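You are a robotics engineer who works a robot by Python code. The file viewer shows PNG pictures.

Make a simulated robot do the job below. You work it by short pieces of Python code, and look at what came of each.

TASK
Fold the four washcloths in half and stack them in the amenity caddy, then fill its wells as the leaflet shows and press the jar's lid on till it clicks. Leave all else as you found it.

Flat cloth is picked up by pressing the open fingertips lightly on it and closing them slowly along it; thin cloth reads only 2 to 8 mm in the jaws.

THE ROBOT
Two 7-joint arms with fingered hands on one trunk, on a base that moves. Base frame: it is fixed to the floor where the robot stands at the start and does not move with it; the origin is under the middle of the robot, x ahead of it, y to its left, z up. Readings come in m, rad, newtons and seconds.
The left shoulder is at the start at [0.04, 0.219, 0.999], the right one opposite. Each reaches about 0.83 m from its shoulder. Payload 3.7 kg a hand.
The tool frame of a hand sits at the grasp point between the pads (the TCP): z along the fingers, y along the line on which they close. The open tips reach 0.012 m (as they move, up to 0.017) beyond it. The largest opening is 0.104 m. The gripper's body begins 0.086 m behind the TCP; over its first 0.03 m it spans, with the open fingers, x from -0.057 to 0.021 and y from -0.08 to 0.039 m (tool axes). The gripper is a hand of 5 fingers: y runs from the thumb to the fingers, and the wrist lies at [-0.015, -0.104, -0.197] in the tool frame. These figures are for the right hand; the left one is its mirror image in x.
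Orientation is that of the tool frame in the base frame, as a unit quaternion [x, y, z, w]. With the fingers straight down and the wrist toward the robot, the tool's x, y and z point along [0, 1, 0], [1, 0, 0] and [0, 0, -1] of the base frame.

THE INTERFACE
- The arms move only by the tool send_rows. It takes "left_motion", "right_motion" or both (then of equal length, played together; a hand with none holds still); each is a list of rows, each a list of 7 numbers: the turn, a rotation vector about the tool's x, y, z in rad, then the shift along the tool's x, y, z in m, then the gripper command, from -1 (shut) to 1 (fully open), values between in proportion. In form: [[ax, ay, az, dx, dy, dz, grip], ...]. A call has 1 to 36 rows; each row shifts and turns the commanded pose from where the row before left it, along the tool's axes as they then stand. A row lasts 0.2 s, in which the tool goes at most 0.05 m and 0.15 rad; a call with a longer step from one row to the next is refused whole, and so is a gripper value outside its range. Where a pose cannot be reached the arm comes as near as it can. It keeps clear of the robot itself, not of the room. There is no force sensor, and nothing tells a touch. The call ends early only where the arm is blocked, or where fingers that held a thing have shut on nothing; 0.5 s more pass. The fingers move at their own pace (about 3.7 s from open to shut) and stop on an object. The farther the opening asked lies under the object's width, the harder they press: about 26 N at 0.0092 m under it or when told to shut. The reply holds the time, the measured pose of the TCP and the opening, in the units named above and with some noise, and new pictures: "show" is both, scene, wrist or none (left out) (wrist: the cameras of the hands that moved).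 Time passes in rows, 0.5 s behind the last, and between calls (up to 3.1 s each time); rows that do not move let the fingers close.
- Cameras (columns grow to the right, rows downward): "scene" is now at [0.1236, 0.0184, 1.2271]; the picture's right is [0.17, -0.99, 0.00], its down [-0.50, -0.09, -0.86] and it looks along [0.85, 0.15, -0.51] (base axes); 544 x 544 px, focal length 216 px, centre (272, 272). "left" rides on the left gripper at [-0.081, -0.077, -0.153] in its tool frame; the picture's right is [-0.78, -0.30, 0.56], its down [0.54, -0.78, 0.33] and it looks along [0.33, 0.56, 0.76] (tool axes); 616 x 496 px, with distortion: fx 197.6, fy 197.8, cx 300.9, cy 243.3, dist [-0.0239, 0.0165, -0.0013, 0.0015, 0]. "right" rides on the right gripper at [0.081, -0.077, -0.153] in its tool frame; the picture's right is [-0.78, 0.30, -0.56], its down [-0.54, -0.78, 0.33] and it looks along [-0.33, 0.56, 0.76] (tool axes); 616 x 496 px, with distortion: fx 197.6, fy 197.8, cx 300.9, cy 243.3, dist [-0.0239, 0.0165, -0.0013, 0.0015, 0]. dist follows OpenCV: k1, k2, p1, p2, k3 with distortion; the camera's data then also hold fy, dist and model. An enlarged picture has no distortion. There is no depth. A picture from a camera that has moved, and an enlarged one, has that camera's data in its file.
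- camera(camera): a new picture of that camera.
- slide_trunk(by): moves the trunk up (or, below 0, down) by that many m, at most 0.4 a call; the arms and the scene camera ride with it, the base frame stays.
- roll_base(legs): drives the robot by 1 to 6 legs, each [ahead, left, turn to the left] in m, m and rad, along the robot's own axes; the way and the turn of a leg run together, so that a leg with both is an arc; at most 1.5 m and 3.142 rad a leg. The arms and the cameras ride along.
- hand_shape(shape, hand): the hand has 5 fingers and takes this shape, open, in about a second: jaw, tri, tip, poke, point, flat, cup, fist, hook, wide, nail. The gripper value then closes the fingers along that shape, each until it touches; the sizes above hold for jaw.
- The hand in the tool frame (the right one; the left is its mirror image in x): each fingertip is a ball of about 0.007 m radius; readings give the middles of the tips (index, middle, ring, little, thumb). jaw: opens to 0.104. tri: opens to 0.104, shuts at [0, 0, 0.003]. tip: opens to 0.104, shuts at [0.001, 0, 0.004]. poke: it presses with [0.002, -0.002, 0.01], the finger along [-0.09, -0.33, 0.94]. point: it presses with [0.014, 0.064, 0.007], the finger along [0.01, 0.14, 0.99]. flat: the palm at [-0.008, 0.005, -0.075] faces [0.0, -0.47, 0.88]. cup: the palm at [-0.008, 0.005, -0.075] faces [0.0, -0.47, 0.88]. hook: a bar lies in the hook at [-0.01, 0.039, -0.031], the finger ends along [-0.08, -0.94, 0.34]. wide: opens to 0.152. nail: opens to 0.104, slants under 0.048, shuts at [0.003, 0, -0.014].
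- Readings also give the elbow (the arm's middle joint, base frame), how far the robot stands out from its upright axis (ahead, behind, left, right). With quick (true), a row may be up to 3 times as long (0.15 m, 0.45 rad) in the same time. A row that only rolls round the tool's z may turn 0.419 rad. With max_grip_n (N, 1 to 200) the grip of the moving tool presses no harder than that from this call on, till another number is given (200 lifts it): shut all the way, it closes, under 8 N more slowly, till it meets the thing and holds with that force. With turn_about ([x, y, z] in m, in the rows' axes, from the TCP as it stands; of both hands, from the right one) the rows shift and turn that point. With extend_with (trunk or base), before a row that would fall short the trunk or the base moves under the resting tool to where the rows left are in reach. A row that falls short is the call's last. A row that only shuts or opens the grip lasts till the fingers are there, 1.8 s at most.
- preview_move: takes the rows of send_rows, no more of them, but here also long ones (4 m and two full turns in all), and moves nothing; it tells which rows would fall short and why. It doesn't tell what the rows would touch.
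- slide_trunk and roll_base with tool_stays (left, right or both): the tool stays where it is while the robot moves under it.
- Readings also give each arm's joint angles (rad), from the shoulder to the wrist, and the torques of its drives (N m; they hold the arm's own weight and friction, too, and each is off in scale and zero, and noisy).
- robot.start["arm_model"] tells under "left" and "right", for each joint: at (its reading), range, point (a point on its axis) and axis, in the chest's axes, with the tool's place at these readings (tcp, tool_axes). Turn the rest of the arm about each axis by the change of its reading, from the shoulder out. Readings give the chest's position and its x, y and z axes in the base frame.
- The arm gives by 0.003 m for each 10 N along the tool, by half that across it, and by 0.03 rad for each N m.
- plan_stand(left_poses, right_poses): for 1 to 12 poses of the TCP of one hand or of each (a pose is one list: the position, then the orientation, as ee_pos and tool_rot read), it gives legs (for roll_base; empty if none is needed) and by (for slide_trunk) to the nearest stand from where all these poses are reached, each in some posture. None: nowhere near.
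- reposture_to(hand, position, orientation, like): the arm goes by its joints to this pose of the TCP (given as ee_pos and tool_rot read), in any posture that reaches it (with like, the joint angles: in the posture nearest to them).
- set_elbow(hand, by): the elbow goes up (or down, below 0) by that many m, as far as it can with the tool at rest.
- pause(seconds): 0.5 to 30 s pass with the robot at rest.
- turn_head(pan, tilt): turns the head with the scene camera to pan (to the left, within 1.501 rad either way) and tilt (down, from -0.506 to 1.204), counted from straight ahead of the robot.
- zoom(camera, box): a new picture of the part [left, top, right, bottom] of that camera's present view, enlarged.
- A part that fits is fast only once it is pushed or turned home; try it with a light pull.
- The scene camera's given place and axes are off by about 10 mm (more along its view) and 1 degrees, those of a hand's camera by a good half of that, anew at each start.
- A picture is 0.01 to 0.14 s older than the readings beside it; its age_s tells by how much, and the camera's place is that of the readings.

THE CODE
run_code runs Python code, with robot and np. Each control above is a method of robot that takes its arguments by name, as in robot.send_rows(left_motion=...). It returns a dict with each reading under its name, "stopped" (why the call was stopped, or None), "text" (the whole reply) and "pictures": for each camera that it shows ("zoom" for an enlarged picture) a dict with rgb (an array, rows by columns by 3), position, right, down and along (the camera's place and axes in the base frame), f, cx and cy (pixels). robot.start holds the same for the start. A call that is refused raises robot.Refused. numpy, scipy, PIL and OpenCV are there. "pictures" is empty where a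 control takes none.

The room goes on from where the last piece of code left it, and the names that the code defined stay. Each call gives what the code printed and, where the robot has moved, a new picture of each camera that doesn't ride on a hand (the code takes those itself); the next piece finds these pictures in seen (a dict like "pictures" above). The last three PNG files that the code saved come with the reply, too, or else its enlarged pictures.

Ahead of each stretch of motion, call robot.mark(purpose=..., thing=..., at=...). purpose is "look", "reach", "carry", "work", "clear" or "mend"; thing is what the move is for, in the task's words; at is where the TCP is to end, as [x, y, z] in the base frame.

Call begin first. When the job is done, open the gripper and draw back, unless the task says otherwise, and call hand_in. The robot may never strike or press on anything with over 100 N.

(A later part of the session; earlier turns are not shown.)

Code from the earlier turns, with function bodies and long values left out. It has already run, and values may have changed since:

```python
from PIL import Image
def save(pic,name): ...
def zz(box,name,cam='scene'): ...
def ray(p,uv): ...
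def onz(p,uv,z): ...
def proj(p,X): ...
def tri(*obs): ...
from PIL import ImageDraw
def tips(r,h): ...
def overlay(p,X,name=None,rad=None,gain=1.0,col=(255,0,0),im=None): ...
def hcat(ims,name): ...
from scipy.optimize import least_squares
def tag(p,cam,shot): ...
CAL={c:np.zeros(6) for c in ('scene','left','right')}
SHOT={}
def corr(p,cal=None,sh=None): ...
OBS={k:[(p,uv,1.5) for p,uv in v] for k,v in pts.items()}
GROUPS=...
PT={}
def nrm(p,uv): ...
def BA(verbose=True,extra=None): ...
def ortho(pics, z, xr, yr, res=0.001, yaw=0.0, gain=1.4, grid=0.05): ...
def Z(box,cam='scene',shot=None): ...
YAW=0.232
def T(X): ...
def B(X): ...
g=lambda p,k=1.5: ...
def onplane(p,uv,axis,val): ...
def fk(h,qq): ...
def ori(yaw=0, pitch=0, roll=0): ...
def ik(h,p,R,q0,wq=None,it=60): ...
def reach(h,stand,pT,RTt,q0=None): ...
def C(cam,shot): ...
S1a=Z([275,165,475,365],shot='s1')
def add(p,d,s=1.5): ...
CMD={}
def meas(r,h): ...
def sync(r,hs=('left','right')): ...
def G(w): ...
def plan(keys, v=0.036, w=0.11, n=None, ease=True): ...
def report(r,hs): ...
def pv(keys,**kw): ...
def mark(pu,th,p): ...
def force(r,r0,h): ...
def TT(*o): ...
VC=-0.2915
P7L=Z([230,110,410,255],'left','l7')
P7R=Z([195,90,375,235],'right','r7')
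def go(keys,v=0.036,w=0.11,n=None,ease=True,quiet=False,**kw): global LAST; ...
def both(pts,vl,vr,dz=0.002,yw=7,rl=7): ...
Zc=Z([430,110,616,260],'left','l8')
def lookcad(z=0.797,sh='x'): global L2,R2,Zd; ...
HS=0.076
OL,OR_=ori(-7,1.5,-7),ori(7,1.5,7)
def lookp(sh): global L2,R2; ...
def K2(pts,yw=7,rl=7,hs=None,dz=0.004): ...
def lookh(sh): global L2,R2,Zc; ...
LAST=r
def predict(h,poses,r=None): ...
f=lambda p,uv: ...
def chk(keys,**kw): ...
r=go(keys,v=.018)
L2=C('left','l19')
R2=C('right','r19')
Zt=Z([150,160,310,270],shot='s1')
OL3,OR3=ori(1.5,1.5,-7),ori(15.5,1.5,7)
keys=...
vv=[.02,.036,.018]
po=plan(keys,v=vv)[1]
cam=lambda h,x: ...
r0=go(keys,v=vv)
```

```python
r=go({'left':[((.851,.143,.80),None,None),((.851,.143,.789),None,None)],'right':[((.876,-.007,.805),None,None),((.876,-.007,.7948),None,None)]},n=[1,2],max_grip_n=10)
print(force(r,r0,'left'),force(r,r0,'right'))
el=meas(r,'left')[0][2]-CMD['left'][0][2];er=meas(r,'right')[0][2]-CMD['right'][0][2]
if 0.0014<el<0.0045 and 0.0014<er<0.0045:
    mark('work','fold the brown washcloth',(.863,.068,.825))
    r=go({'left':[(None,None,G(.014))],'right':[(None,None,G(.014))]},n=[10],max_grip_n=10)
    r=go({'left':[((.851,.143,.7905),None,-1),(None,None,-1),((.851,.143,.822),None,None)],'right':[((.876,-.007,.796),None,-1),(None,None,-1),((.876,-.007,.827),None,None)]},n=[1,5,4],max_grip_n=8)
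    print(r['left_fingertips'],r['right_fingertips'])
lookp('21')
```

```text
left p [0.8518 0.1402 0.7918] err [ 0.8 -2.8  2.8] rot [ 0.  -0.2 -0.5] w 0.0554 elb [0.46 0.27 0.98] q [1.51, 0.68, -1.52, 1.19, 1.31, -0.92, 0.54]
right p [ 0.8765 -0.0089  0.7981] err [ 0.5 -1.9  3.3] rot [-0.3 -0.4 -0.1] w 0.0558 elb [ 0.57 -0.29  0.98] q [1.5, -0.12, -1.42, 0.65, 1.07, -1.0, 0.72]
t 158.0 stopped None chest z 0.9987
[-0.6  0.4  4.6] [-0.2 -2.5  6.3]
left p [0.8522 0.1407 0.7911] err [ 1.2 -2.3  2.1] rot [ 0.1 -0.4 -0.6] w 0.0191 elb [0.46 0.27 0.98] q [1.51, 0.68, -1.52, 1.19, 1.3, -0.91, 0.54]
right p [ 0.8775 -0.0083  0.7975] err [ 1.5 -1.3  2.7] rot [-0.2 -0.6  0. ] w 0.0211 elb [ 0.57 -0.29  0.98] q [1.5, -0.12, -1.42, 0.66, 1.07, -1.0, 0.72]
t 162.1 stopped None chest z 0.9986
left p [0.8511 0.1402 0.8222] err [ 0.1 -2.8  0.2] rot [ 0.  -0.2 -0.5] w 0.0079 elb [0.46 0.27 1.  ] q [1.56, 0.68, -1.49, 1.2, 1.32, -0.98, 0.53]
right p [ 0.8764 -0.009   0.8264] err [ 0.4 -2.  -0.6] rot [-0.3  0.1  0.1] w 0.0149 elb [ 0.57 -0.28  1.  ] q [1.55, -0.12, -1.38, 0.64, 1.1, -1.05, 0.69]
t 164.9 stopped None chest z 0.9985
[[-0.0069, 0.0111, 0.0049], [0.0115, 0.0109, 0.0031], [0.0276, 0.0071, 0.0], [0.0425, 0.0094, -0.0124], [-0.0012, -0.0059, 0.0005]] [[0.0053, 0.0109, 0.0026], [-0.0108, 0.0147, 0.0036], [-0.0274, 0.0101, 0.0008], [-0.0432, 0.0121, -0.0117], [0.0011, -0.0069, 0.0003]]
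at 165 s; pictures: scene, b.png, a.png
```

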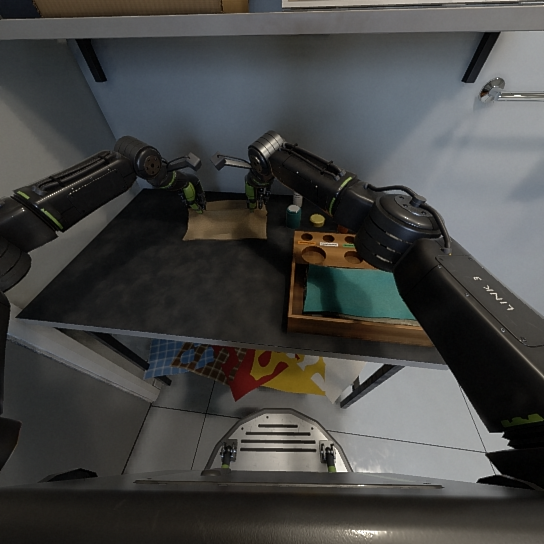

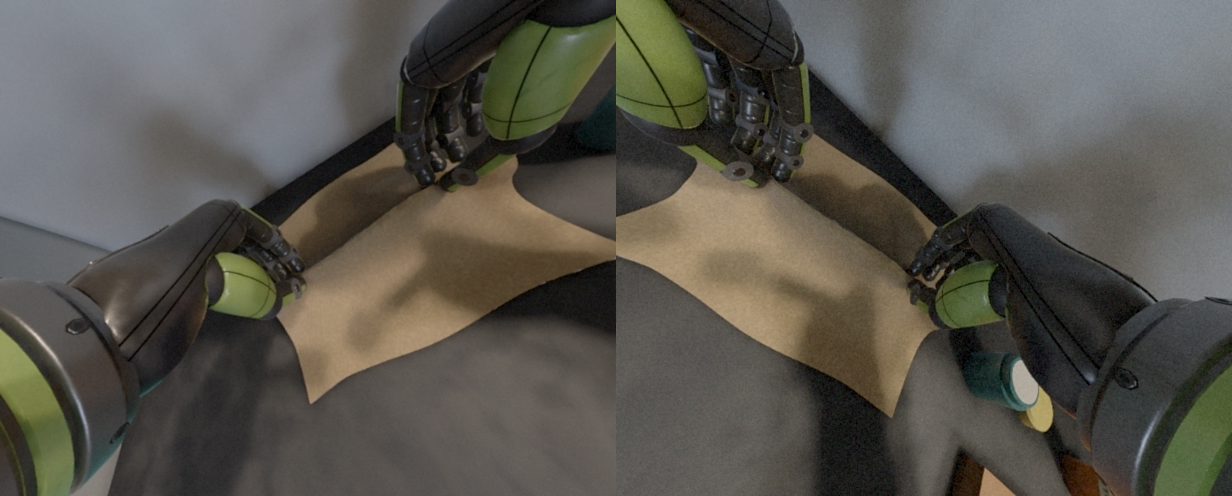

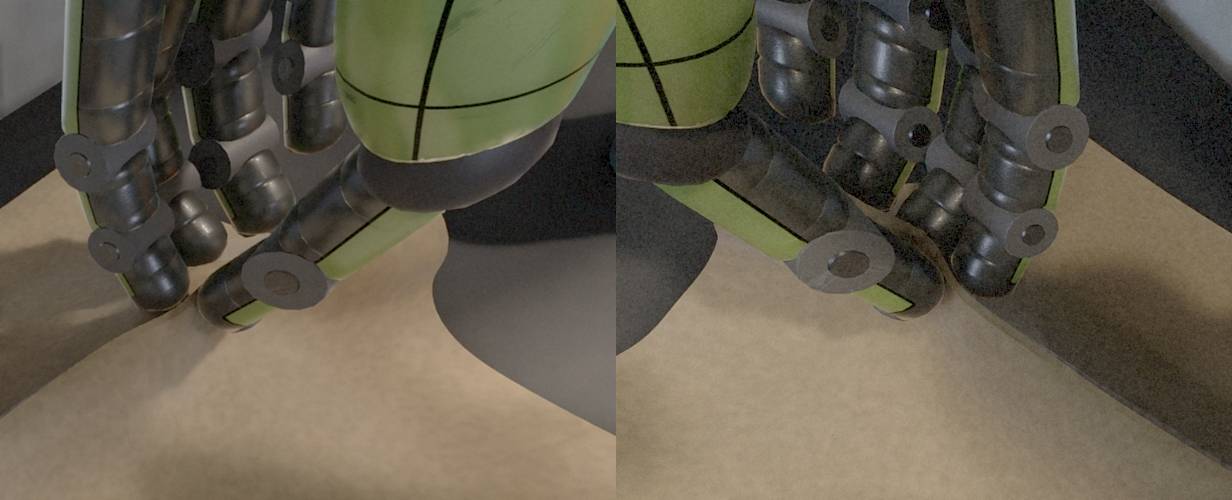

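```python
keys=K2([(.855,.055,.885,1,None),(.785,.005,.928,-1,None),(.70,-.07,.985,-3,None),(.61,-.20,1.003,-7,None),(.562,VC,.99,-10,None)])
vv=[.014,.025,.032,.034,.03]
chk(keys,v=vv);pv(keys,v=vv)
po=plan(keys,v=vv)[1]
print(np.round([ (x[0]+x[1].apply([-0.015,-0.104,-0.197]))[[0,2]] for x in po['right']],3)[3:14])
```

```text
left handle 0.146 table 0.214 maxv 0.286 ikerr 0.0000 end elbow [0.5  0.12 1.15] margins [0.91 0.55 1.09 0.66 1.22 0.44 1.47]
right handle 0.725 table 0.214 maxv -0.283 ikerr 0.0000 end elbow [ 0.43 -0.64  1.04] margins [1.15 0.28 1.17 0.3  1.09 0.17 1.73]
22 rows: every row is in reach
left fingertips at the last pose, as now bent (base frame): [[0.606, -0.087, 0.984], [0.604, -0.07, 0.983], [0.598, -0.053, 0.984], [0.6, -0.037, 0.994], [0.589, -0.083, 0.989]]
right fingertips at the last pose, as now bent (base frame): [[0.639, -0.22, 0.989], [0.648, -0.235, 0.987], [0.65, -0.253, 0.988], [0.659, -0.267, 0.998], [0.626, -0.231, 0.995]]
[[0.767 1.053]
 [0.76  1.068]
 [0.753 1.081]
 [0.743 1.092]
 [0.727 1.103]
 [0.708 1.115]
 [0.69  1.127]
 [0.671 1.143]
 [0.651 1.161]
 [0.63  1.177]
 [0.612 1.188]]
at 165 s; pictures: scene
```

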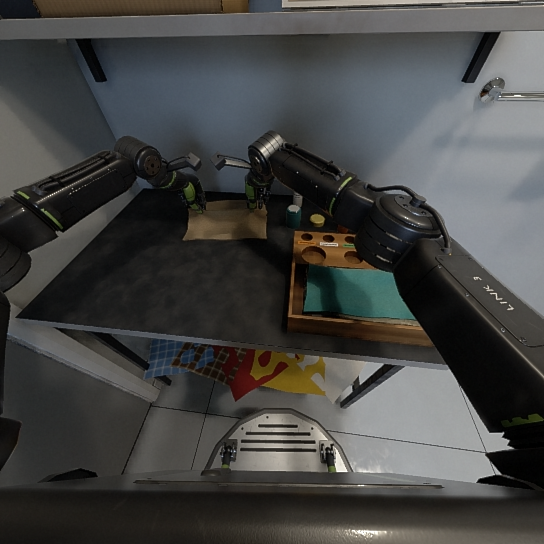

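```python
mark('carry','brown washcloth',(.562,VC,.99))
r=go(keys,v=vv)
lookh('22')
```

```text
left p [ 0.5596 -0.2167  0.9887] err [-2.4 -1.2 -1.3] rot [-0.  -0.2 -0.4] w 0.0046 elb [0.5  0.12 1.15] q [2.07, 0.16, -1.38, 1.82, 1.65, -1.55, 1.53]
right p [ 0.562  -0.3688  0.9944] err [-0.  -1.3  0.4] rot [-0.2  0.1 -0.1] w 0.0086 elb [ 0.41 -0.65  1.05] q [1.91, 1.21, -1.11, 2.21, 1.79, -1.78, 1.08]
t 170.5 stopped None chest z 0.9992
at 171 s; pictures: scene, b.png, c.png
```

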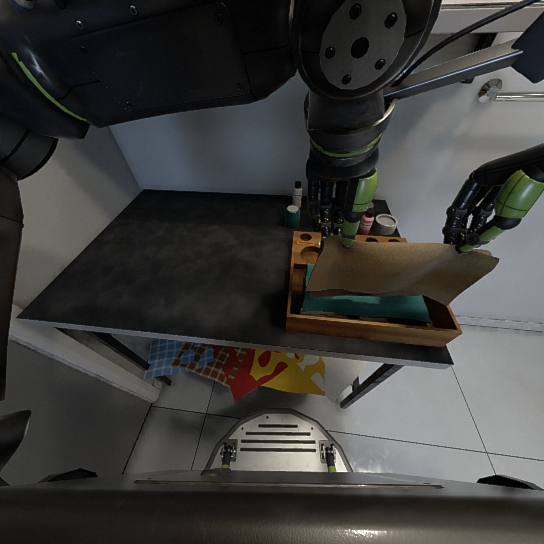

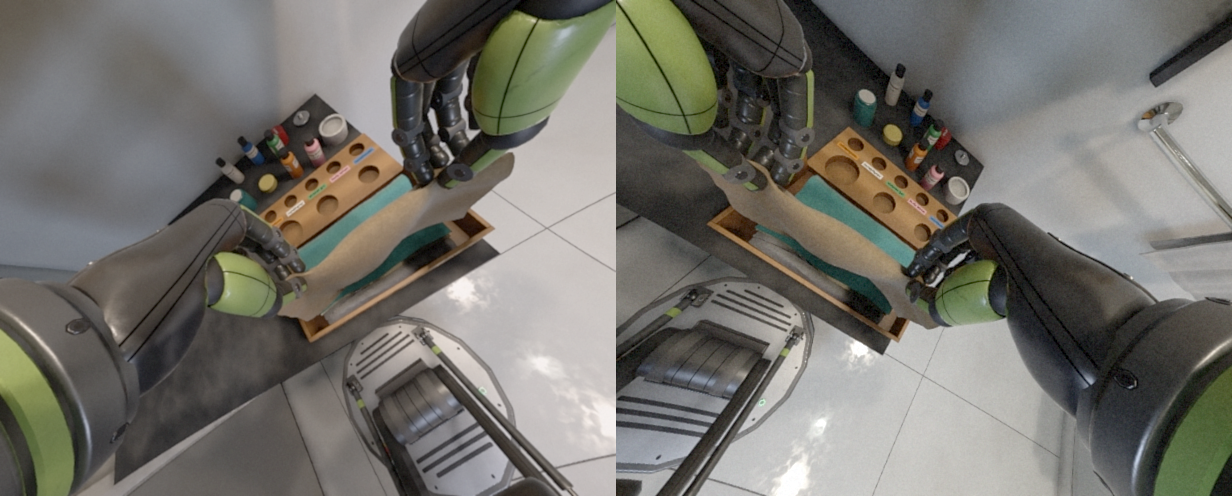

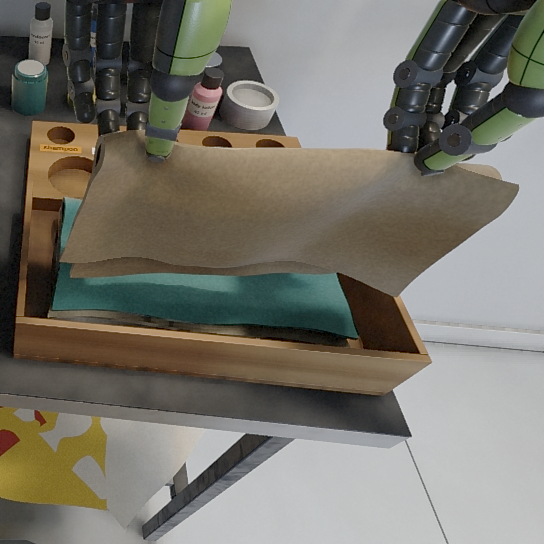

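```python
print(TT((Zc,(398,296)),(L2,(462,217))),TT((Zc,(60,262)),(R2,(113,205))))
keys=K2([(.552,VC,.962,-11,None),(.535,VC,.944,-12,None),(.534,VC,.938,-12,None),(.548,VC,.922,-11,None),(.583,VC,.895,-9,None),(.612,VC,.867,-5,None),(.639,VC,.840,0,None)])
vv=[.016,.012,.003,.012,.013,.013,.013]
mark('carry','brown washcloth',(.639,VC,.84))
r=go(keys,v=vv)
lookcad(0.823)
```

```text
(array([ 0.5392, -0.407 ,  0.8813]), [0.0012, 0.0012]) (array([ 0.5367, -0.1686,  0.895 ]), [0.0027, 0.0027])
left p [ 0.6373 -0.2167  0.8388] err [-1.7 -1.2 -1.2] rot [ 0.2  0.  -0.2] w 0.0046 elb [0.52 0.13 1.08] q [1.83, 0.16, -1.71, 1.9, 1.12, -1.28, 1.67]
right p [ 0.6389 -0.3687  0.843 ] err [-0.1 -1.2 -1. ] rot [0.  0.3 0.1] w 0.0086 elb [ 0.39 -0.67  1.  ] q [1.48, 1.34, -1.31, 2.33, 1.2, -1.26, 1.05]
t 175.8 stopped None chest z 0.9997
at 176 s; pictures: scene, b.png, c.png, o.png
```

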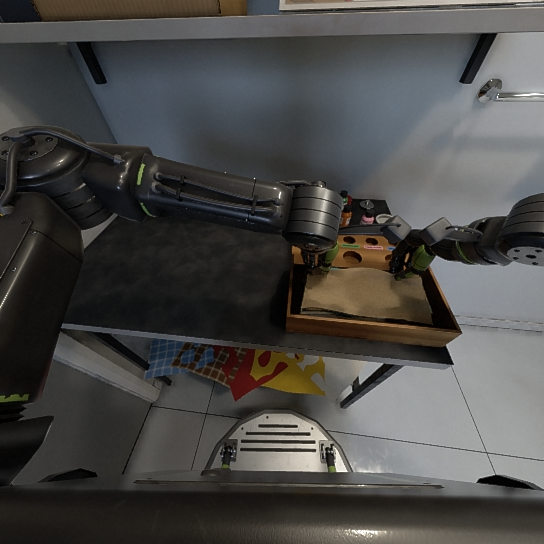

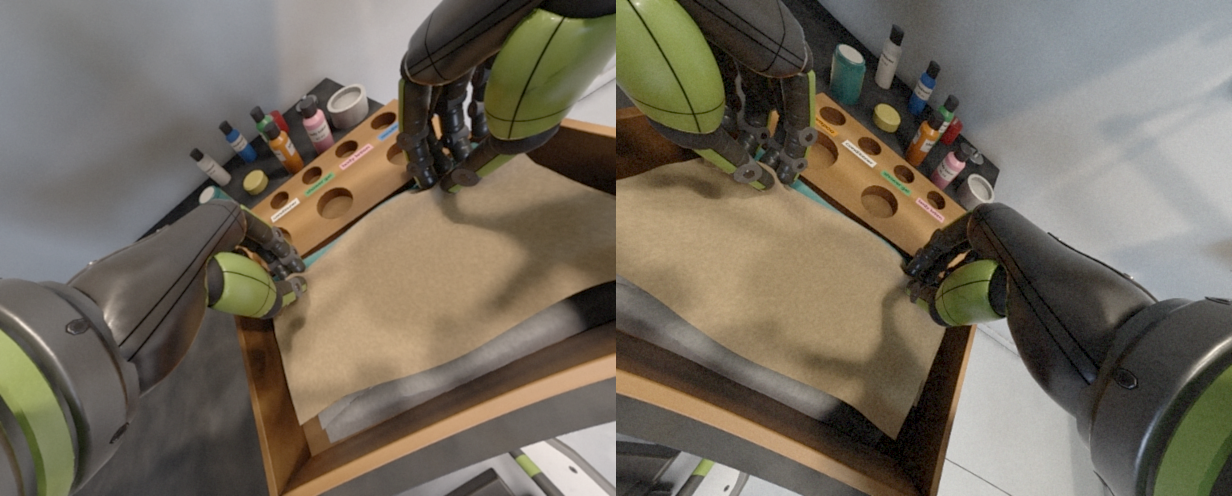

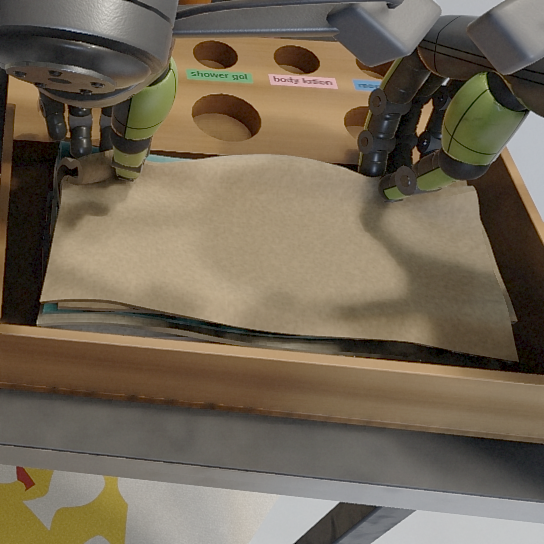

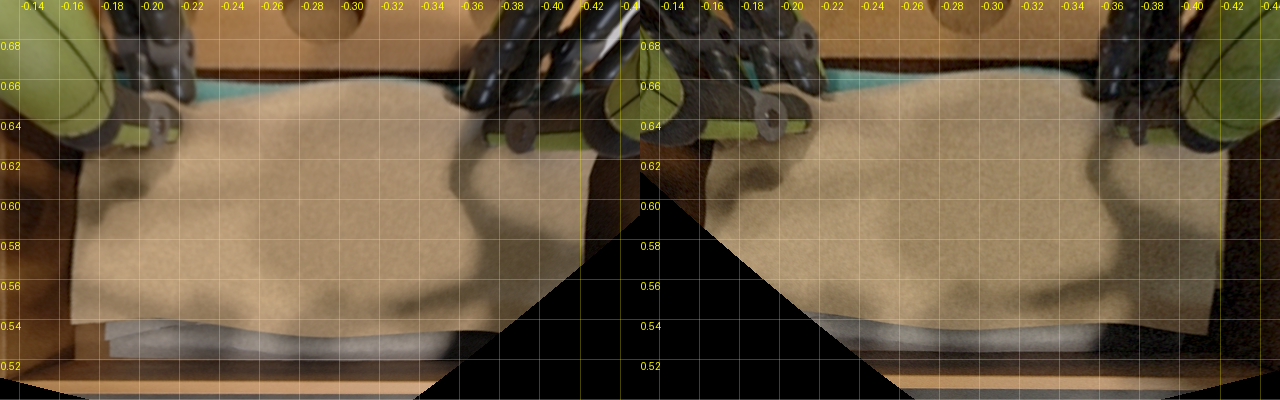

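```python
mark('clear','brown washcloth',(.68,VC,.92))
k=K2([(.641,VC,.84,None,G(.017)),(.647,VC,.844,None,G(.034)),(.649,VC,.858,None,G(.04))])
k['left'].append(((.68,-.16,.925),ori(-7,1.5,-7),G(.045)));k['right'].append(((.68,-.37,.925),ori(7,1.5,4),G(.045)))
r=go(k,n=[2,3,2,4])
L23=C('left','l23');R23=C('right','r23');hcat([g(L23),g(R23)],'b.png')
Zd=Z([285,245,455,355],shot='s2');g(Zd,1.8).save('c.png')
ortho([L23,R23],0.823,(0.5,0.70),(-0.45,-0.13),res=0.0005,yaw=YAW,grid=0.02).save('o.png')
```

```text
left p [ 0.6785 -0.1613  0.9238] err [-1.5 -1.3 -1.2] rot [ 0.1  0.2 -0.3] w 0.0446 elb [0.5  0.18 1.11] q [1.93, 0.33, -1.59, 1.82, 1.3, -1.29, 1.38]
right p [ 0.68   -0.3717  0.9244] err [-0.  -1.7 -0.6] rot [0.  0.1 0.2] w 0.0449 elb [ 0.43 -0.65  1.02] q [1.69, 1.2, -1.27, 2.13, 1.34, -1.44, 0.92]
t 178.5 stopped None chest z 0.9984
at 178 s; pictures: scene, b.png, c.png, o.png
```

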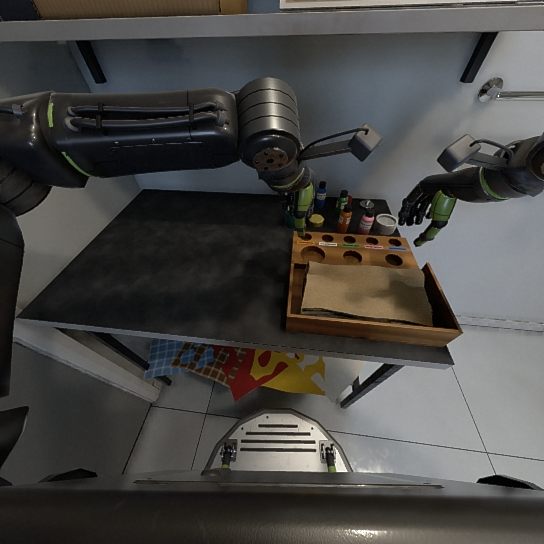

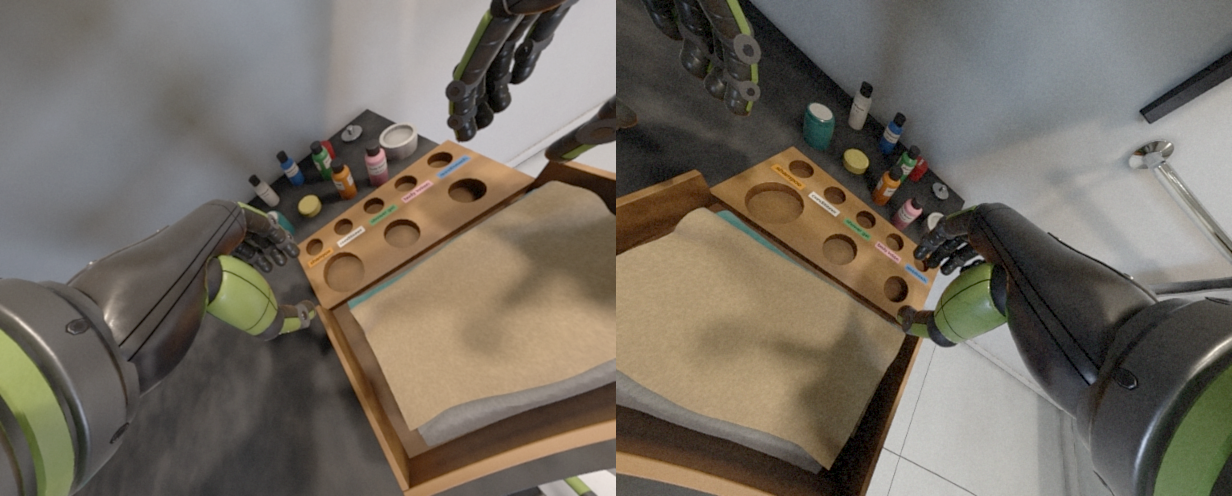

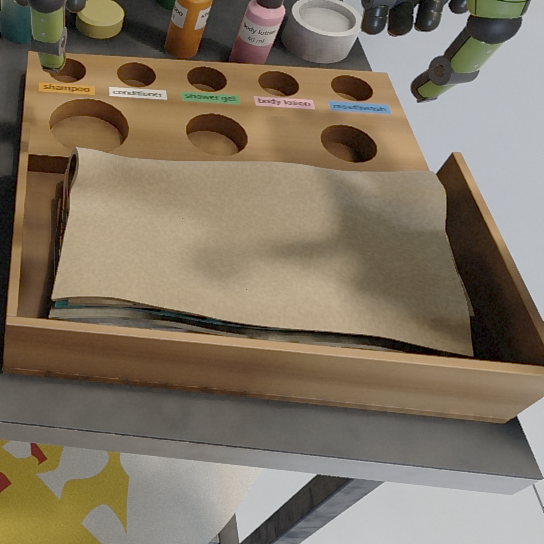

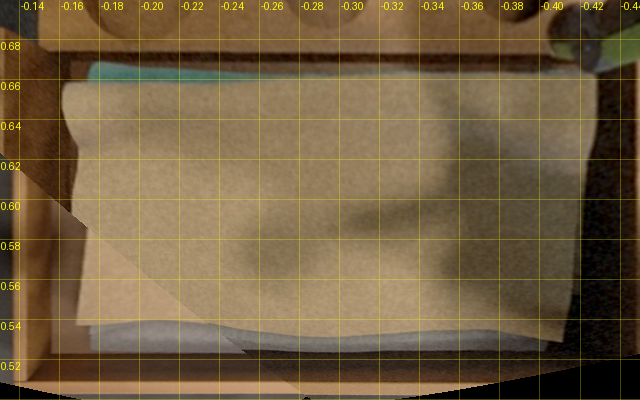

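```python
Zb=Z([170,370,310,490],'right','r23');Ze=Z([400,275,450,330],shot='s2');hcat([g(Zb,2),g(Ze,2)],'c.png')
print(TT((Zd,(472,355)),(R23,(214,470))),TT((Zd,(473,316)),(R23,(235,437))))
QL=Z([240,100,440,260],'left','l23');QR=Z([170,70,360,225],'right','r23');QS=Z([290,165,410,285],shot='s2')
hcat([g(QL),g(QR)],'a.png');g(QS).save('b.png')
```

```text
(array([ 0.5302, -0.4106,  0.8242]), [0.0013, 0.0013]) (array([ 0.5539, -0.4156,  0.8286]), [0.0001, 0.0001])
at 178 s; pictures: c.png, a.png, b.png
```

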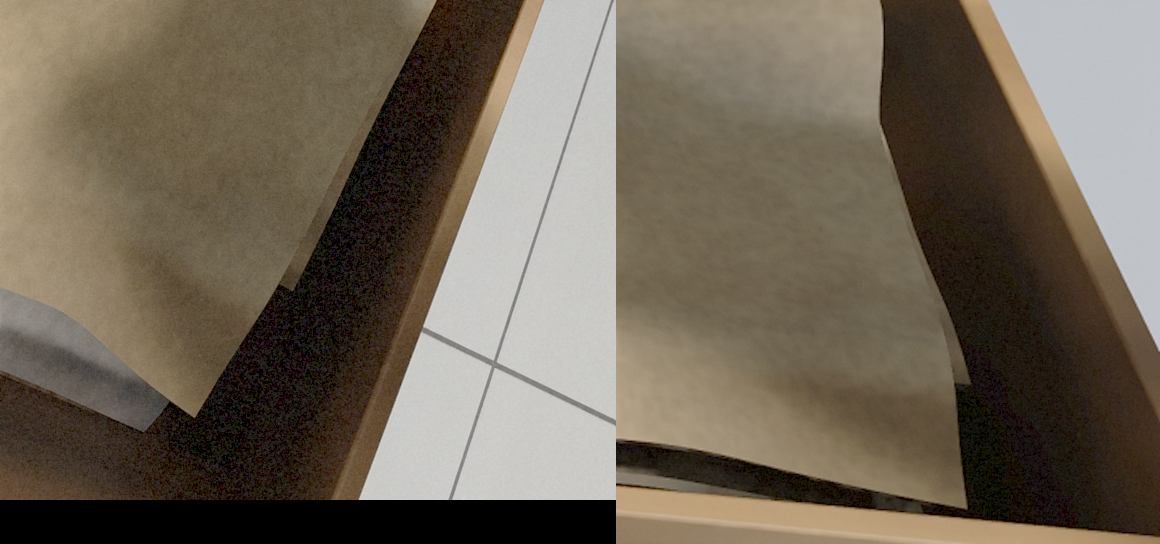

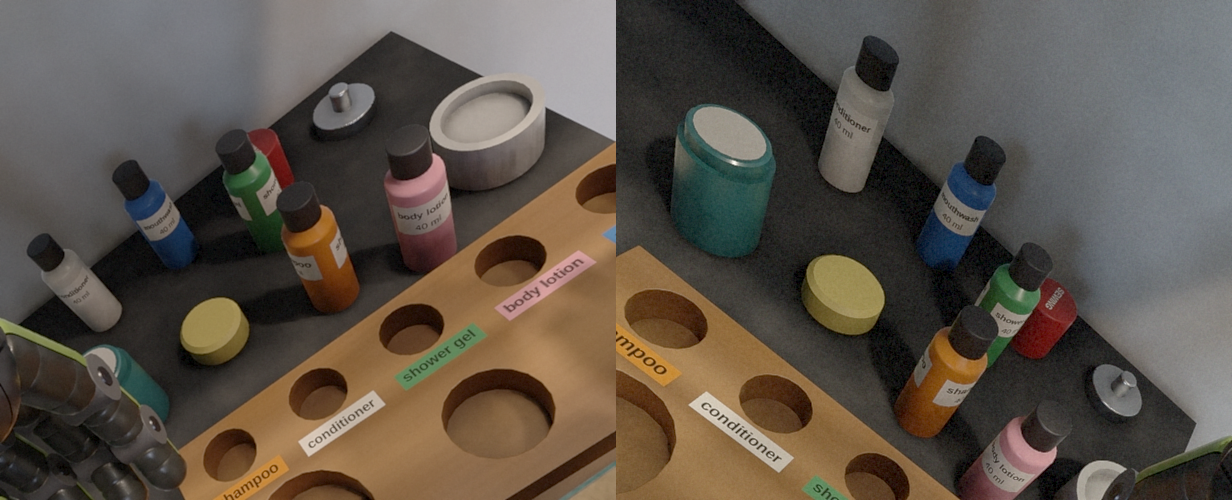

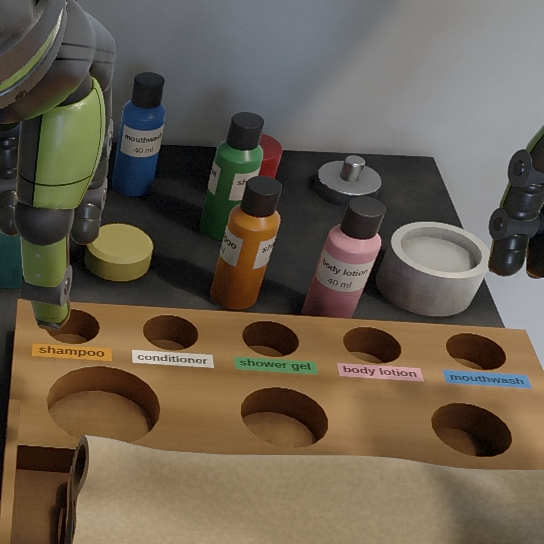

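```python
from scipy.ndimage import map_coordinates, gaussian_filter
def circ(c,rad,n=72,ax=None):
    a=np.linspace(0,2*np.pi,n,endpoint=False);return np.array(c)+rad*np.c_[np.cos(a),np.sin(a),0*a]
def smooth(p):
    if 'sm' not in p: p['sm']=np.stack([gaussian_filter(np.sqrt(p['rgb'][...,i]/255.),1.0) for i in range(3)],-1)
    return p['sm']
def samp(im,uv): return np.stack([map_coordinates(im[...,i],[uv[...,1],uv[...,0]],order=1,mode='nearest') for i in range(3)],-1)
def fitcirc(p,c,rad,search=6,fixr=False):
    # c in base frame; returns centre on the same height, radius, centre pixel, rms
    q=corr(p);im=smooth(p);c=np.array(c,float);H,W=im.shape[:2]
    for it,s in enumerate([search,max(3,search*0.6),2.5]):
        uv=proj(q,circ(c,rad));tg=np.roll(uv,-1,0)-np.roll(uv,1,0);nr=np.c_[tg[:,1],-tg[:,0]];nr/=np.linalg.norm(nr,axis=1)[:,None]
        ts=np.arange(-s,s+.01,.25);P=uv[:,None]+ts[None,:,None]*nr[:,None]
        gm=np.linalg.norm(samp(im,P+.7*nr[:,None])-samp(im,P-.7*nr[:,None]),axis=-1)
        k=gm.argmax(1);wt=gm.max(1);ok=(k>0)&(k<len(ts)-1)&(uv[:,0]>3)&(uv[:,0]<W-4)&(uv[:,1]>3)&(uv[:,1]<H-4)
        E=uv+ts[k][:,None]*nr;wt=np.minimum(wt/np.median(wt),1.0)*ok
        def f(x): return wt*((proj(q,circ([x[0],x[1],c[2]],rad if fixr else x[2]))-E)*nr).sum(1)
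        o=least_squares(f,[c[0],c[1],rad],loss='cauchy',f_scale=0.7,x_scale=0.001)
        c[:2]=o.x[:2];rad=rad if fixr else o.x[2]
    return c,rad,proj(q,c)[0],np.median(np.abs(o.fun[ok])),ok.mean()
WR=dict(w1=.016,w2=.016,w3=.016,w4=.016,w5=.016,Wd=.031,Wj=.023,Wr=.0195)
man={'QL':(QL,dict(w1=(230,455),w2=(318,394),w3=(411,329),w4=(510,262),Wj=(498,414))),
'QR':(QR,dict(w1=(50,319),w2=(160,404))),
'QS':(QS,dict(w2=(170,331),w3=(270.5,338),w4=(372,345),w5=(476,352),Wd=(104,406),Wj=(284,417),Wr=(472,430))),
'P7L':(P7L,dict(w2=(248,365),w3=(319,313),w4=(393,260),w5=(470,203),Wj=(369,376),Wr=(509,278))),
'P7R':(P7R,dict(w1=(124,252),w2=(202,312),w3=(277,370),w4=(348,425),Wd=(80,328),Wj=(225,433))),
'S1a':(S1a,dict(w1=(84.5,198),w2=(143,201.5),w3=(203,205),w4=(264,209),w5=(326,213),Wd=(103.5,245),Wj=(211.5,252),Wr=(324,260)))}
FITS={}
for nm,(p,d) in man.items():
    for k,uv in d.items():
        c,rad,px,rms,fr=fitcirc(p,onz(corr(p),uv,0.8106),WR[k],5);FITS[nm,k]=px
        print(nm,k,T(c),round(rad,4),np.round(px-uv,1),round(rms,2),round(fr,2))
```

```text
QL w1 [ 0.7761 -0.177   0.8106] 0.016 [-1.1 -0.7] 0.01 1.0
QL w2 [ 0.7756 -0.2348  0.8106] 0.016 [-0.9 -0.8] 0.03 0.96
QL w3 [ 0.7751 -0.2923  0.8106] 0.0159 [-0.7 -0.4] 0.03 1.0
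QL w4 [ 0.7745 -0.3496  0.8106] 0.0159 [-1.  -1.7] 0.04 1.0
QL Wj [ 0.7102 -0.2921  0.8106] 0.0229 [-2.4 -1.9] 0.06 1.0
QR w1 [ 0.7798 -0.1765  0.8106] 0.0162 [ 0.8 -0.6] 0.16 1.0
QR w2 [ 0.7794 -0.2347  0.8106] 0.0161 [ 0.4 -0.7] 0.02 0.99
QS w2 [ 0.7761 -0.2345  0.8106] 0.016 [-0.  1.] 0.22 1.0
QS w3 [ 0.7761 -0.2924  0.8106] 0.016 [-0.6  0.2] 0.09 1.0
QS w4 [ 0.7761 -0.3503  0.8106] 0.016 [-0.4 -0.5] 0.06 0.99
QS w5 [ 0.7761 -0.4084  0.8106] 0.016 [-0.8 -1.1] 0.19 0.99
QS Wd [ 0.7114 -0.1945  0.8106] 0.0309 [-1.2 -2.2] 0.15 0.9
QS Wj [ 0.7114 -0.2922  0.8106] 0.023 [-0.3 -0.8] 0.05 0.99
QS Wr [ 0.7114 -0.3902  0.8106] 0.02 [-1.3 -1. ] 0.18 1.0
P7L w2 [ 0.7787 -0.2327  0.8106] 0.0161 [-0.8 -0.3] 0.03 0.99
P7L w3 [ 0.7783 -0.2909  0.8106] 0.016 [-0.9 -0.3] 0.19 1.0
P7L w4 [ 0.7777 -0.3489  0.8106] 0.016 [-1.  -1.3] 0.16 1.0
P7L w5 [ 0.7772 -0.4067  0.8106] 0.016 [-0.9 -0.8] 0.01 1.0
P7L Wj [ 0.7126 -0.2909  0.8106] 0.0231 [-1.8 -0.1] 0.07 1.0
P7L Wr [ 0.712  -0.3887  0.8106] 0.02 [-0.8 -1.6] 0.04 1.0
P7R w1 [ 0.7771 -0.1756  0.8106] 0.016 [ 0.  -0.1] 0.05 1.0
P7R w2 [ 0.7768 -0.2338  0.8106] 0.016 [0.2 0.3] 0.03 0.96
P7R w3 [ 0.7767 -0.2919  0.8106] 0.016 [-0.2 -0.3] 0.02 1.0
P7R w4 [ 0.7764 -0.3499  0.8106] 0.016 [-0.1 -0.4] 0.01 1.0
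P7R Wd [ 0.712  -0.1935  0.8106] 0.0311 [ 1.7 -0.7] 0.14 1.0
P7R Wj [ 0.7117 -0.2917  0.8106] 0.0231 [-0.1 -0.1] 0.05 1.0
S1a w1 [ 0.7747 -0.1764  0.8106] 0.0158 [-0.6 -0.6] 0.02 1.0
S1a w2 [ 0.7746 -0.2342  0.8106] 0.0159 [-0.3 -0.4] 0.17 1.0
S1a w3 [ 0.7747 -0.292   0.8106] 0.0158 [-0.4 -0.3] 0.03 1.0
S1a w4 [ 0.7747 -0.3499  0.8106] 0.0159 [-0.5 -0.5] 0.01 0.99
S1a w5 [ 0.7747 -0.4079  0.8106] 0.0158 [-0.4 -0.7] 0.08 0.97
S1a Wd [ 0.7099 -0.1942  0.8106] 0.0308 [-0.8 -0.7] 0.02 0.89
S1a Wj [ 0.71   -0.2919  0.8106] 0.0228 [-0.3 -0.4] 0.02 1.0
S1a Wr [ 0.71   -0.3897  0.8106] 0.0199 [-0.9 -0.8] 0.0 1.0
at 178 s; pictures: none, as the robot has not moved
```

```python
for k in WR: OBS[k]=[o for o in OBS[k] if o[0] is not S1a]
for (nm,k),px in FITS.items(): OBS[k].append((man[nm][0],tuple(px),0.5))
add(QL,dict(white=(39,245),blue=(127,171),green=(232,141),orange=(297,195),pink=(408,140),knob=(338,89),dish=(487,111),soap=(213,323)),1.5)
add(QR,dict(white=(265,48),blue=(372,149),green=(419,255),orange=(363,319),pink=(440,414),jar_top=(112,133),soap=(229,285),knob=(511,377),red=(444,298)),1.5)
add(QS,dict(blue=(149,79),green=(247,120),orange=(264,186),pink=(367,206),knob=(354,161),dish=(440,248),soap=(119,243)),1.5)
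add(P7L,dict(white=(33,239),blue=(105,178),green=(187,156),orange=(229,205),pink=(310,163),knob=(290,104),dish=(393,133),soap=(178,309),red=(219,152)),1.5)
add(P7R,dict(white=(266,35),blue=(352,108),green=(392,192),orange=(349,244),pink=(409,315),knob=(471,293),dish=(461,388),jar_top=(160,113),soap=(243,224),red=(412,229)),1.5)
GROUPS[2]=(['white','blue','green','orange','pink'],0.0005)
BA(False);print(CAL)
for s,v in SHOT.items(): print(s,v)
for k in ['white','blue','green','orange','pink','knob','dish','soap','red','jar_top']+list(WR): print(k,T(PT[k]),np.round(max(np.abs(proj(corr(o[0]),PT[k])[0]-o[1]).max() for o in OBS[k]),1))
print(T(PT['grey_nl']))
```

```text
{'scene': array([-0.0054, -0.0193, -0.0022, -0.0051,  0.0016,  0.0022]), 'left': array([ 0.0059, -0.0003, -0.0209,  0.0046,  0.0009, -0.0028]), 'right': array([-0.0055,  0.0042, -0.0078, -0.0001, -0.0006,  0.006 ])}
l0 [-0.0019  0.     -0.0006  0.0006 -0.0004 -0.0001]
r0 [-0.0009  0.      0.0002  0.0008 -0.0007 -0.0001]
s0 [-0.0003 -0.0004  0.0007 -0.      0.     -0.0002]
l1 [ 0.0004  0.0004 -0.0015 -0.0001  0.0006 -0.0004]
r1 [-0.0012 -0.0004  0.0027  0.0009 -0.0001 -0.001 ]
s1 [-0.0001  0.0007 -0.0008  0.0007  0.0002  0.0002]
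l2 [ 0.0041 -0.0045  0.001   0.001  -0.      0.0006]
r2 [-0.0001  0.0027 -0.0013 -0.0001  0.0003 -0.0002]
l23 [-0.0019 -0.0009  0.0011 -0.0005  0.0009  0.001 ]
l7 [-0.0023  0.0011  0.002  -0.0003 -0.0016 -0.0002]
r23 [ 0.0008 -0.0009 -0.0011 -0.003  -0.0001 -0.0007]
r7 [-0.0012  0.001  -0.0001  0.0003 -0.0002 -0.0001]
s2 [ 0.0002 -0.0002  0.0002 -0.0006 -0.0002 -0.0001]
white [ 0.9712 -0.1449  0.8671] 1.6
blue [ 0.9738 -0.2205  0.867 ] 1.6
green [ 0.9251 -0.2811  0.867 ] 1.3
orange [ 0.8491 -0.2833  0.8671] 2.0
pink [ 0.8325 -0.3397  0.867 ] 1.8
knob [ 0.9881 -0.377   0.8055] 1.5
dish [ 0.8671 -0.4062  0.8176] 1.9
soap [ 0.8782 -0.2081  0.8   ] 1.7
red [ 0.9734 -0.3056  0.8242] 1.3
jar_top [ 0.8643 -0.1353  0.8406] 0.8
w1 [ 0.777  -0.1764  0.8103] 0.7
w2 [ 0.7769 -0.2344  0.8102] 1.0
w3 [ 0.7772 -0.2924  0.8101] 1.0
w4 [ 0.7772 -0.3503  0.8102] 0.5
w5 [ 0.7773 -0.4083  0.8104] 0.7
Wd [ 0.7115 -0.1945  0.8106] 2.1
Wj [ 0.7119 -0.2924  0.8103] 0.9
Wr [ 0.7124 -0.3905  0.8102] 0.2
[0.5026 0.1517 0.787 ]
at 178 s; pictures: none, as the robot has not moved
```

```python
TZ=0.7835
MOD={'bottle':[(0,.014),(.061,.014),(.066,.0095),(.0835,.0095)],'jar':[(0,.021),(.048,.021),(.057,.018)],'lid':[(0,.0205),(.010,.0205),(.010,.0055),(.022,.0055)],'dish':[(0,.029),(.034,.029),(.034,.023)],'soap':[(0,.02),(.0135,.02),(.0165,.0175)],'red':[(0,.018),(.0405,.018)]}
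KIND=dict(white='bottle',blue='bottle',green='bottle',orange='bottle',pink='bottle',jar_top='jar',knob='lid',dish='dish',soap='soap',red='red')
POS={k:np.r_[T(PT[k])[:2],TZ] for k in KIND}
def draw(p,items,sc=2,gain=1.8,box=None):
    q=corr(p);im=g(p,gain);im=im.resize((im.width*sc,im.height*sc),Image.BICUBIC);d=ImageDraw.Draw(im)
    for prof,c in items:
        for z,rad in prof:
            uv=(proj(q,circ(B(np.array(c)+[0,0,z]),rad,48))+.5)*sc-.5
            for a in uv: d.point(tuple(a),fill=(255,255,0));d.point((a[0]+1,a[1]),fill=(255,255,0))
    return im if box is None else im.crop([b*sc for b in box])
it=[(MOD[KIND[k]],POS[k]) for k in KIND]
draw(QL,it).save('a.png');draw(QR,it).save('b.png');draw(QS,it,box=[60,50,520,340],sc=3).save('c.png')
```

```text
at 178 s; pictures: a.png, b.png, c.png
```

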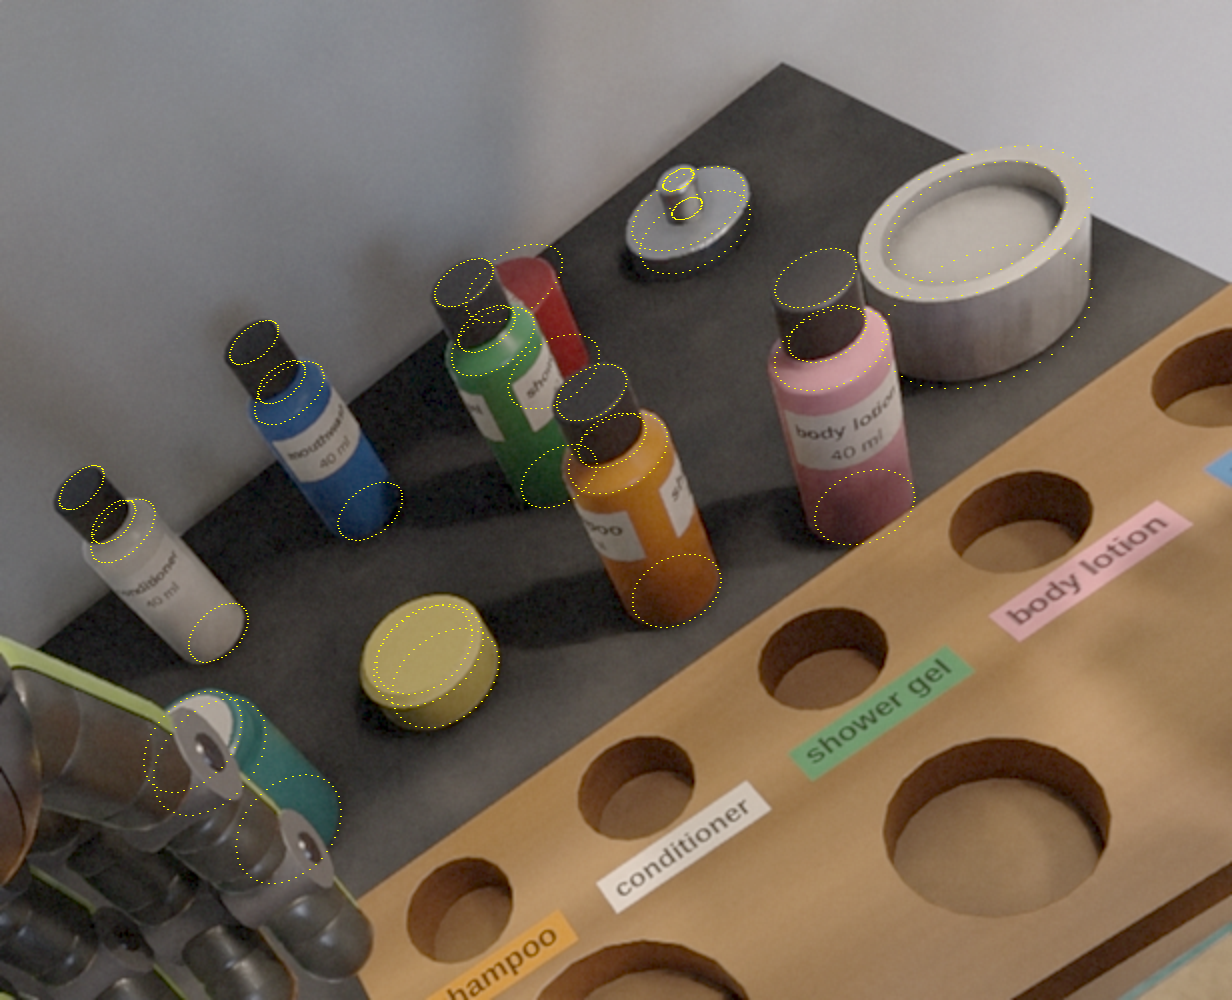

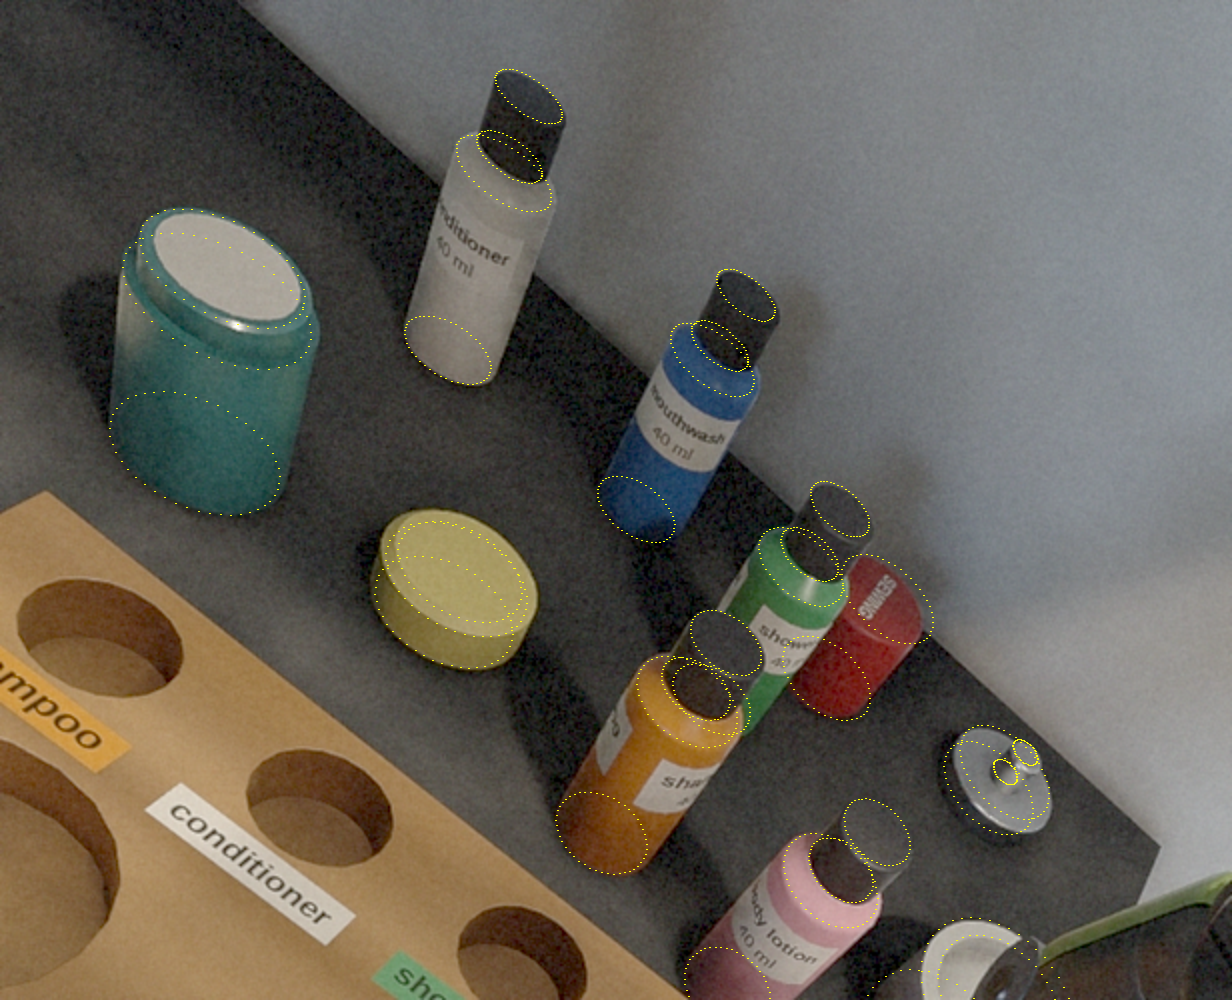

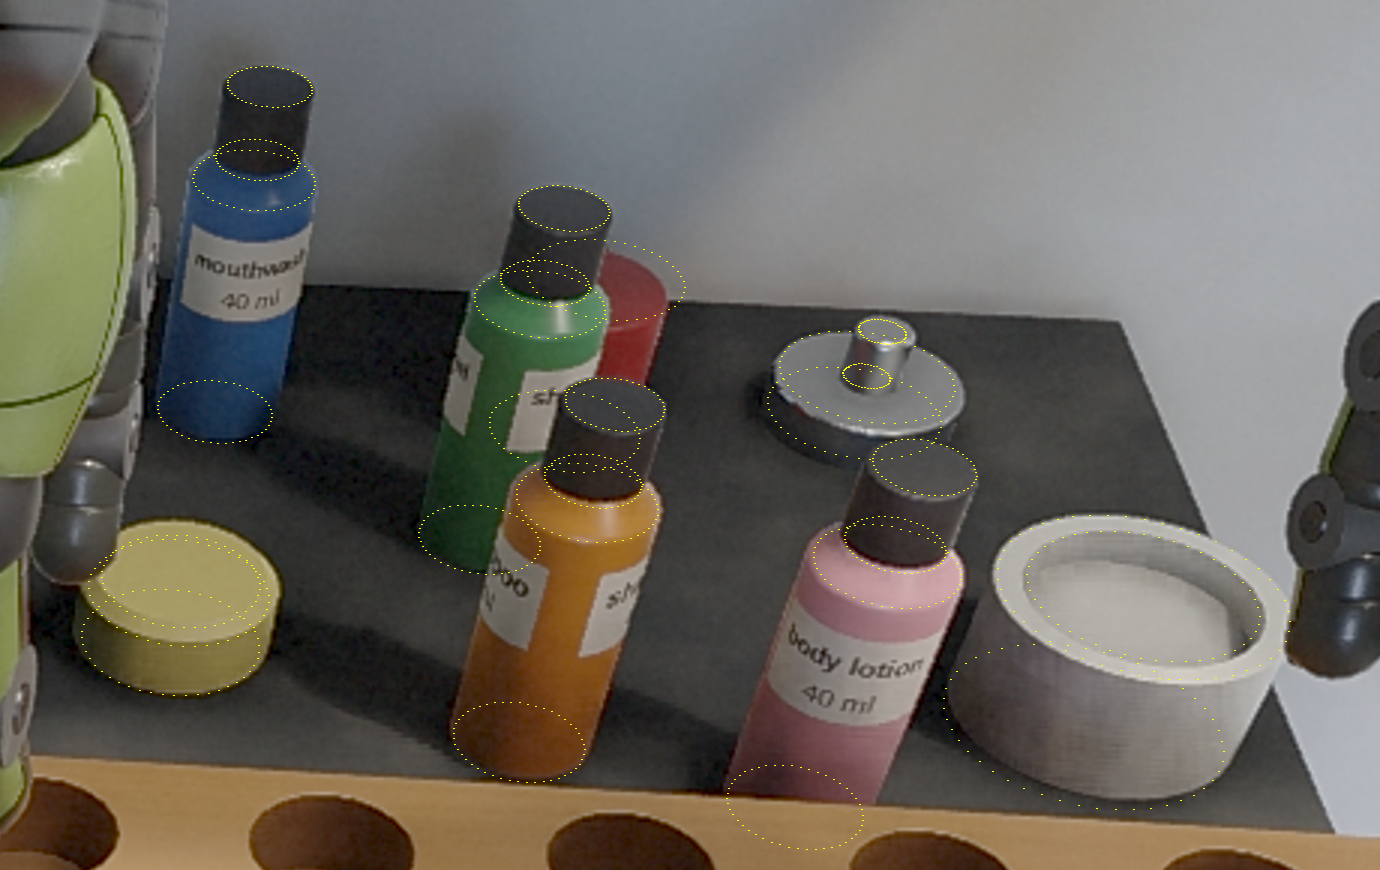

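```python
x,y,hd=LAST['robot x, y, heading']
tg=B([0.219,-0.19,0])[:2]-[x,y];th=YAW+0.35-hd
t=np.array([[np.cos(hd),np.sin(hd)],[-np.sin(hd),np.cos(hd)]])@tg
V=np.array([[np.sin(th),-(1-np.cos(th))],[1-np.cos(th),np.sin(th)]])/th;d=np.linalg.solve(V,t);print(d,th)
mark('reach','bottles',(.73,-.277,.925))
r=robot.roll_base(legs=[[float(d[0]),float(d[1]),float(th)]]);print(r['stopped'],r['robot x, y, heading'])
r=robot.hand_shape(shape='tri',hand='right');print(r['right_fingertips'],r['right_width'])
r=robot.turn_head(pan=-0.5,tilt=0.75);LAST=r;sync(r);CMD['right'][2]=1.0
report(r,['left','right'])
L24=C('left','l24');R24=C('right','r24');hcat([g(L24),g(R24)],'b.png')
```

```text
[ 0.0084 -0.0358] 0.25399999999999995
None [0.2586, -0.1356, 0.583]
[[0.008, 0.0573, 0.0026], [-0.0084, 0.0589, 0.0037], [-0.0249, -0.0075, -0.0505], [-0.036, -0.0093, -0.0589], [0.0013, -0.0595, 0.0015]] 0.1033
left p [ 0.6805 -0.0765  0.9238] err [0. 0. 0.] rot [0. 0. 0.] w 0.0446 elb [0.42 0.21 1.11] q [1.93, 0.33, -1.6, 1.82, 1.3, -1.29, 1.38]
right p [ 0.7343 -0.2797  0.9241] err [0. 0. 0.] rot [0. 0. 0.] w 0.1036 elb [ 0.56 -0.61  1.02] q [1.69, 1.2, -1.27, 2.13, 1.34, -1.44, 0.93]
t 182.3 stopped None chest z 0.9982
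at 182 s; pictures: scene, b.png
```

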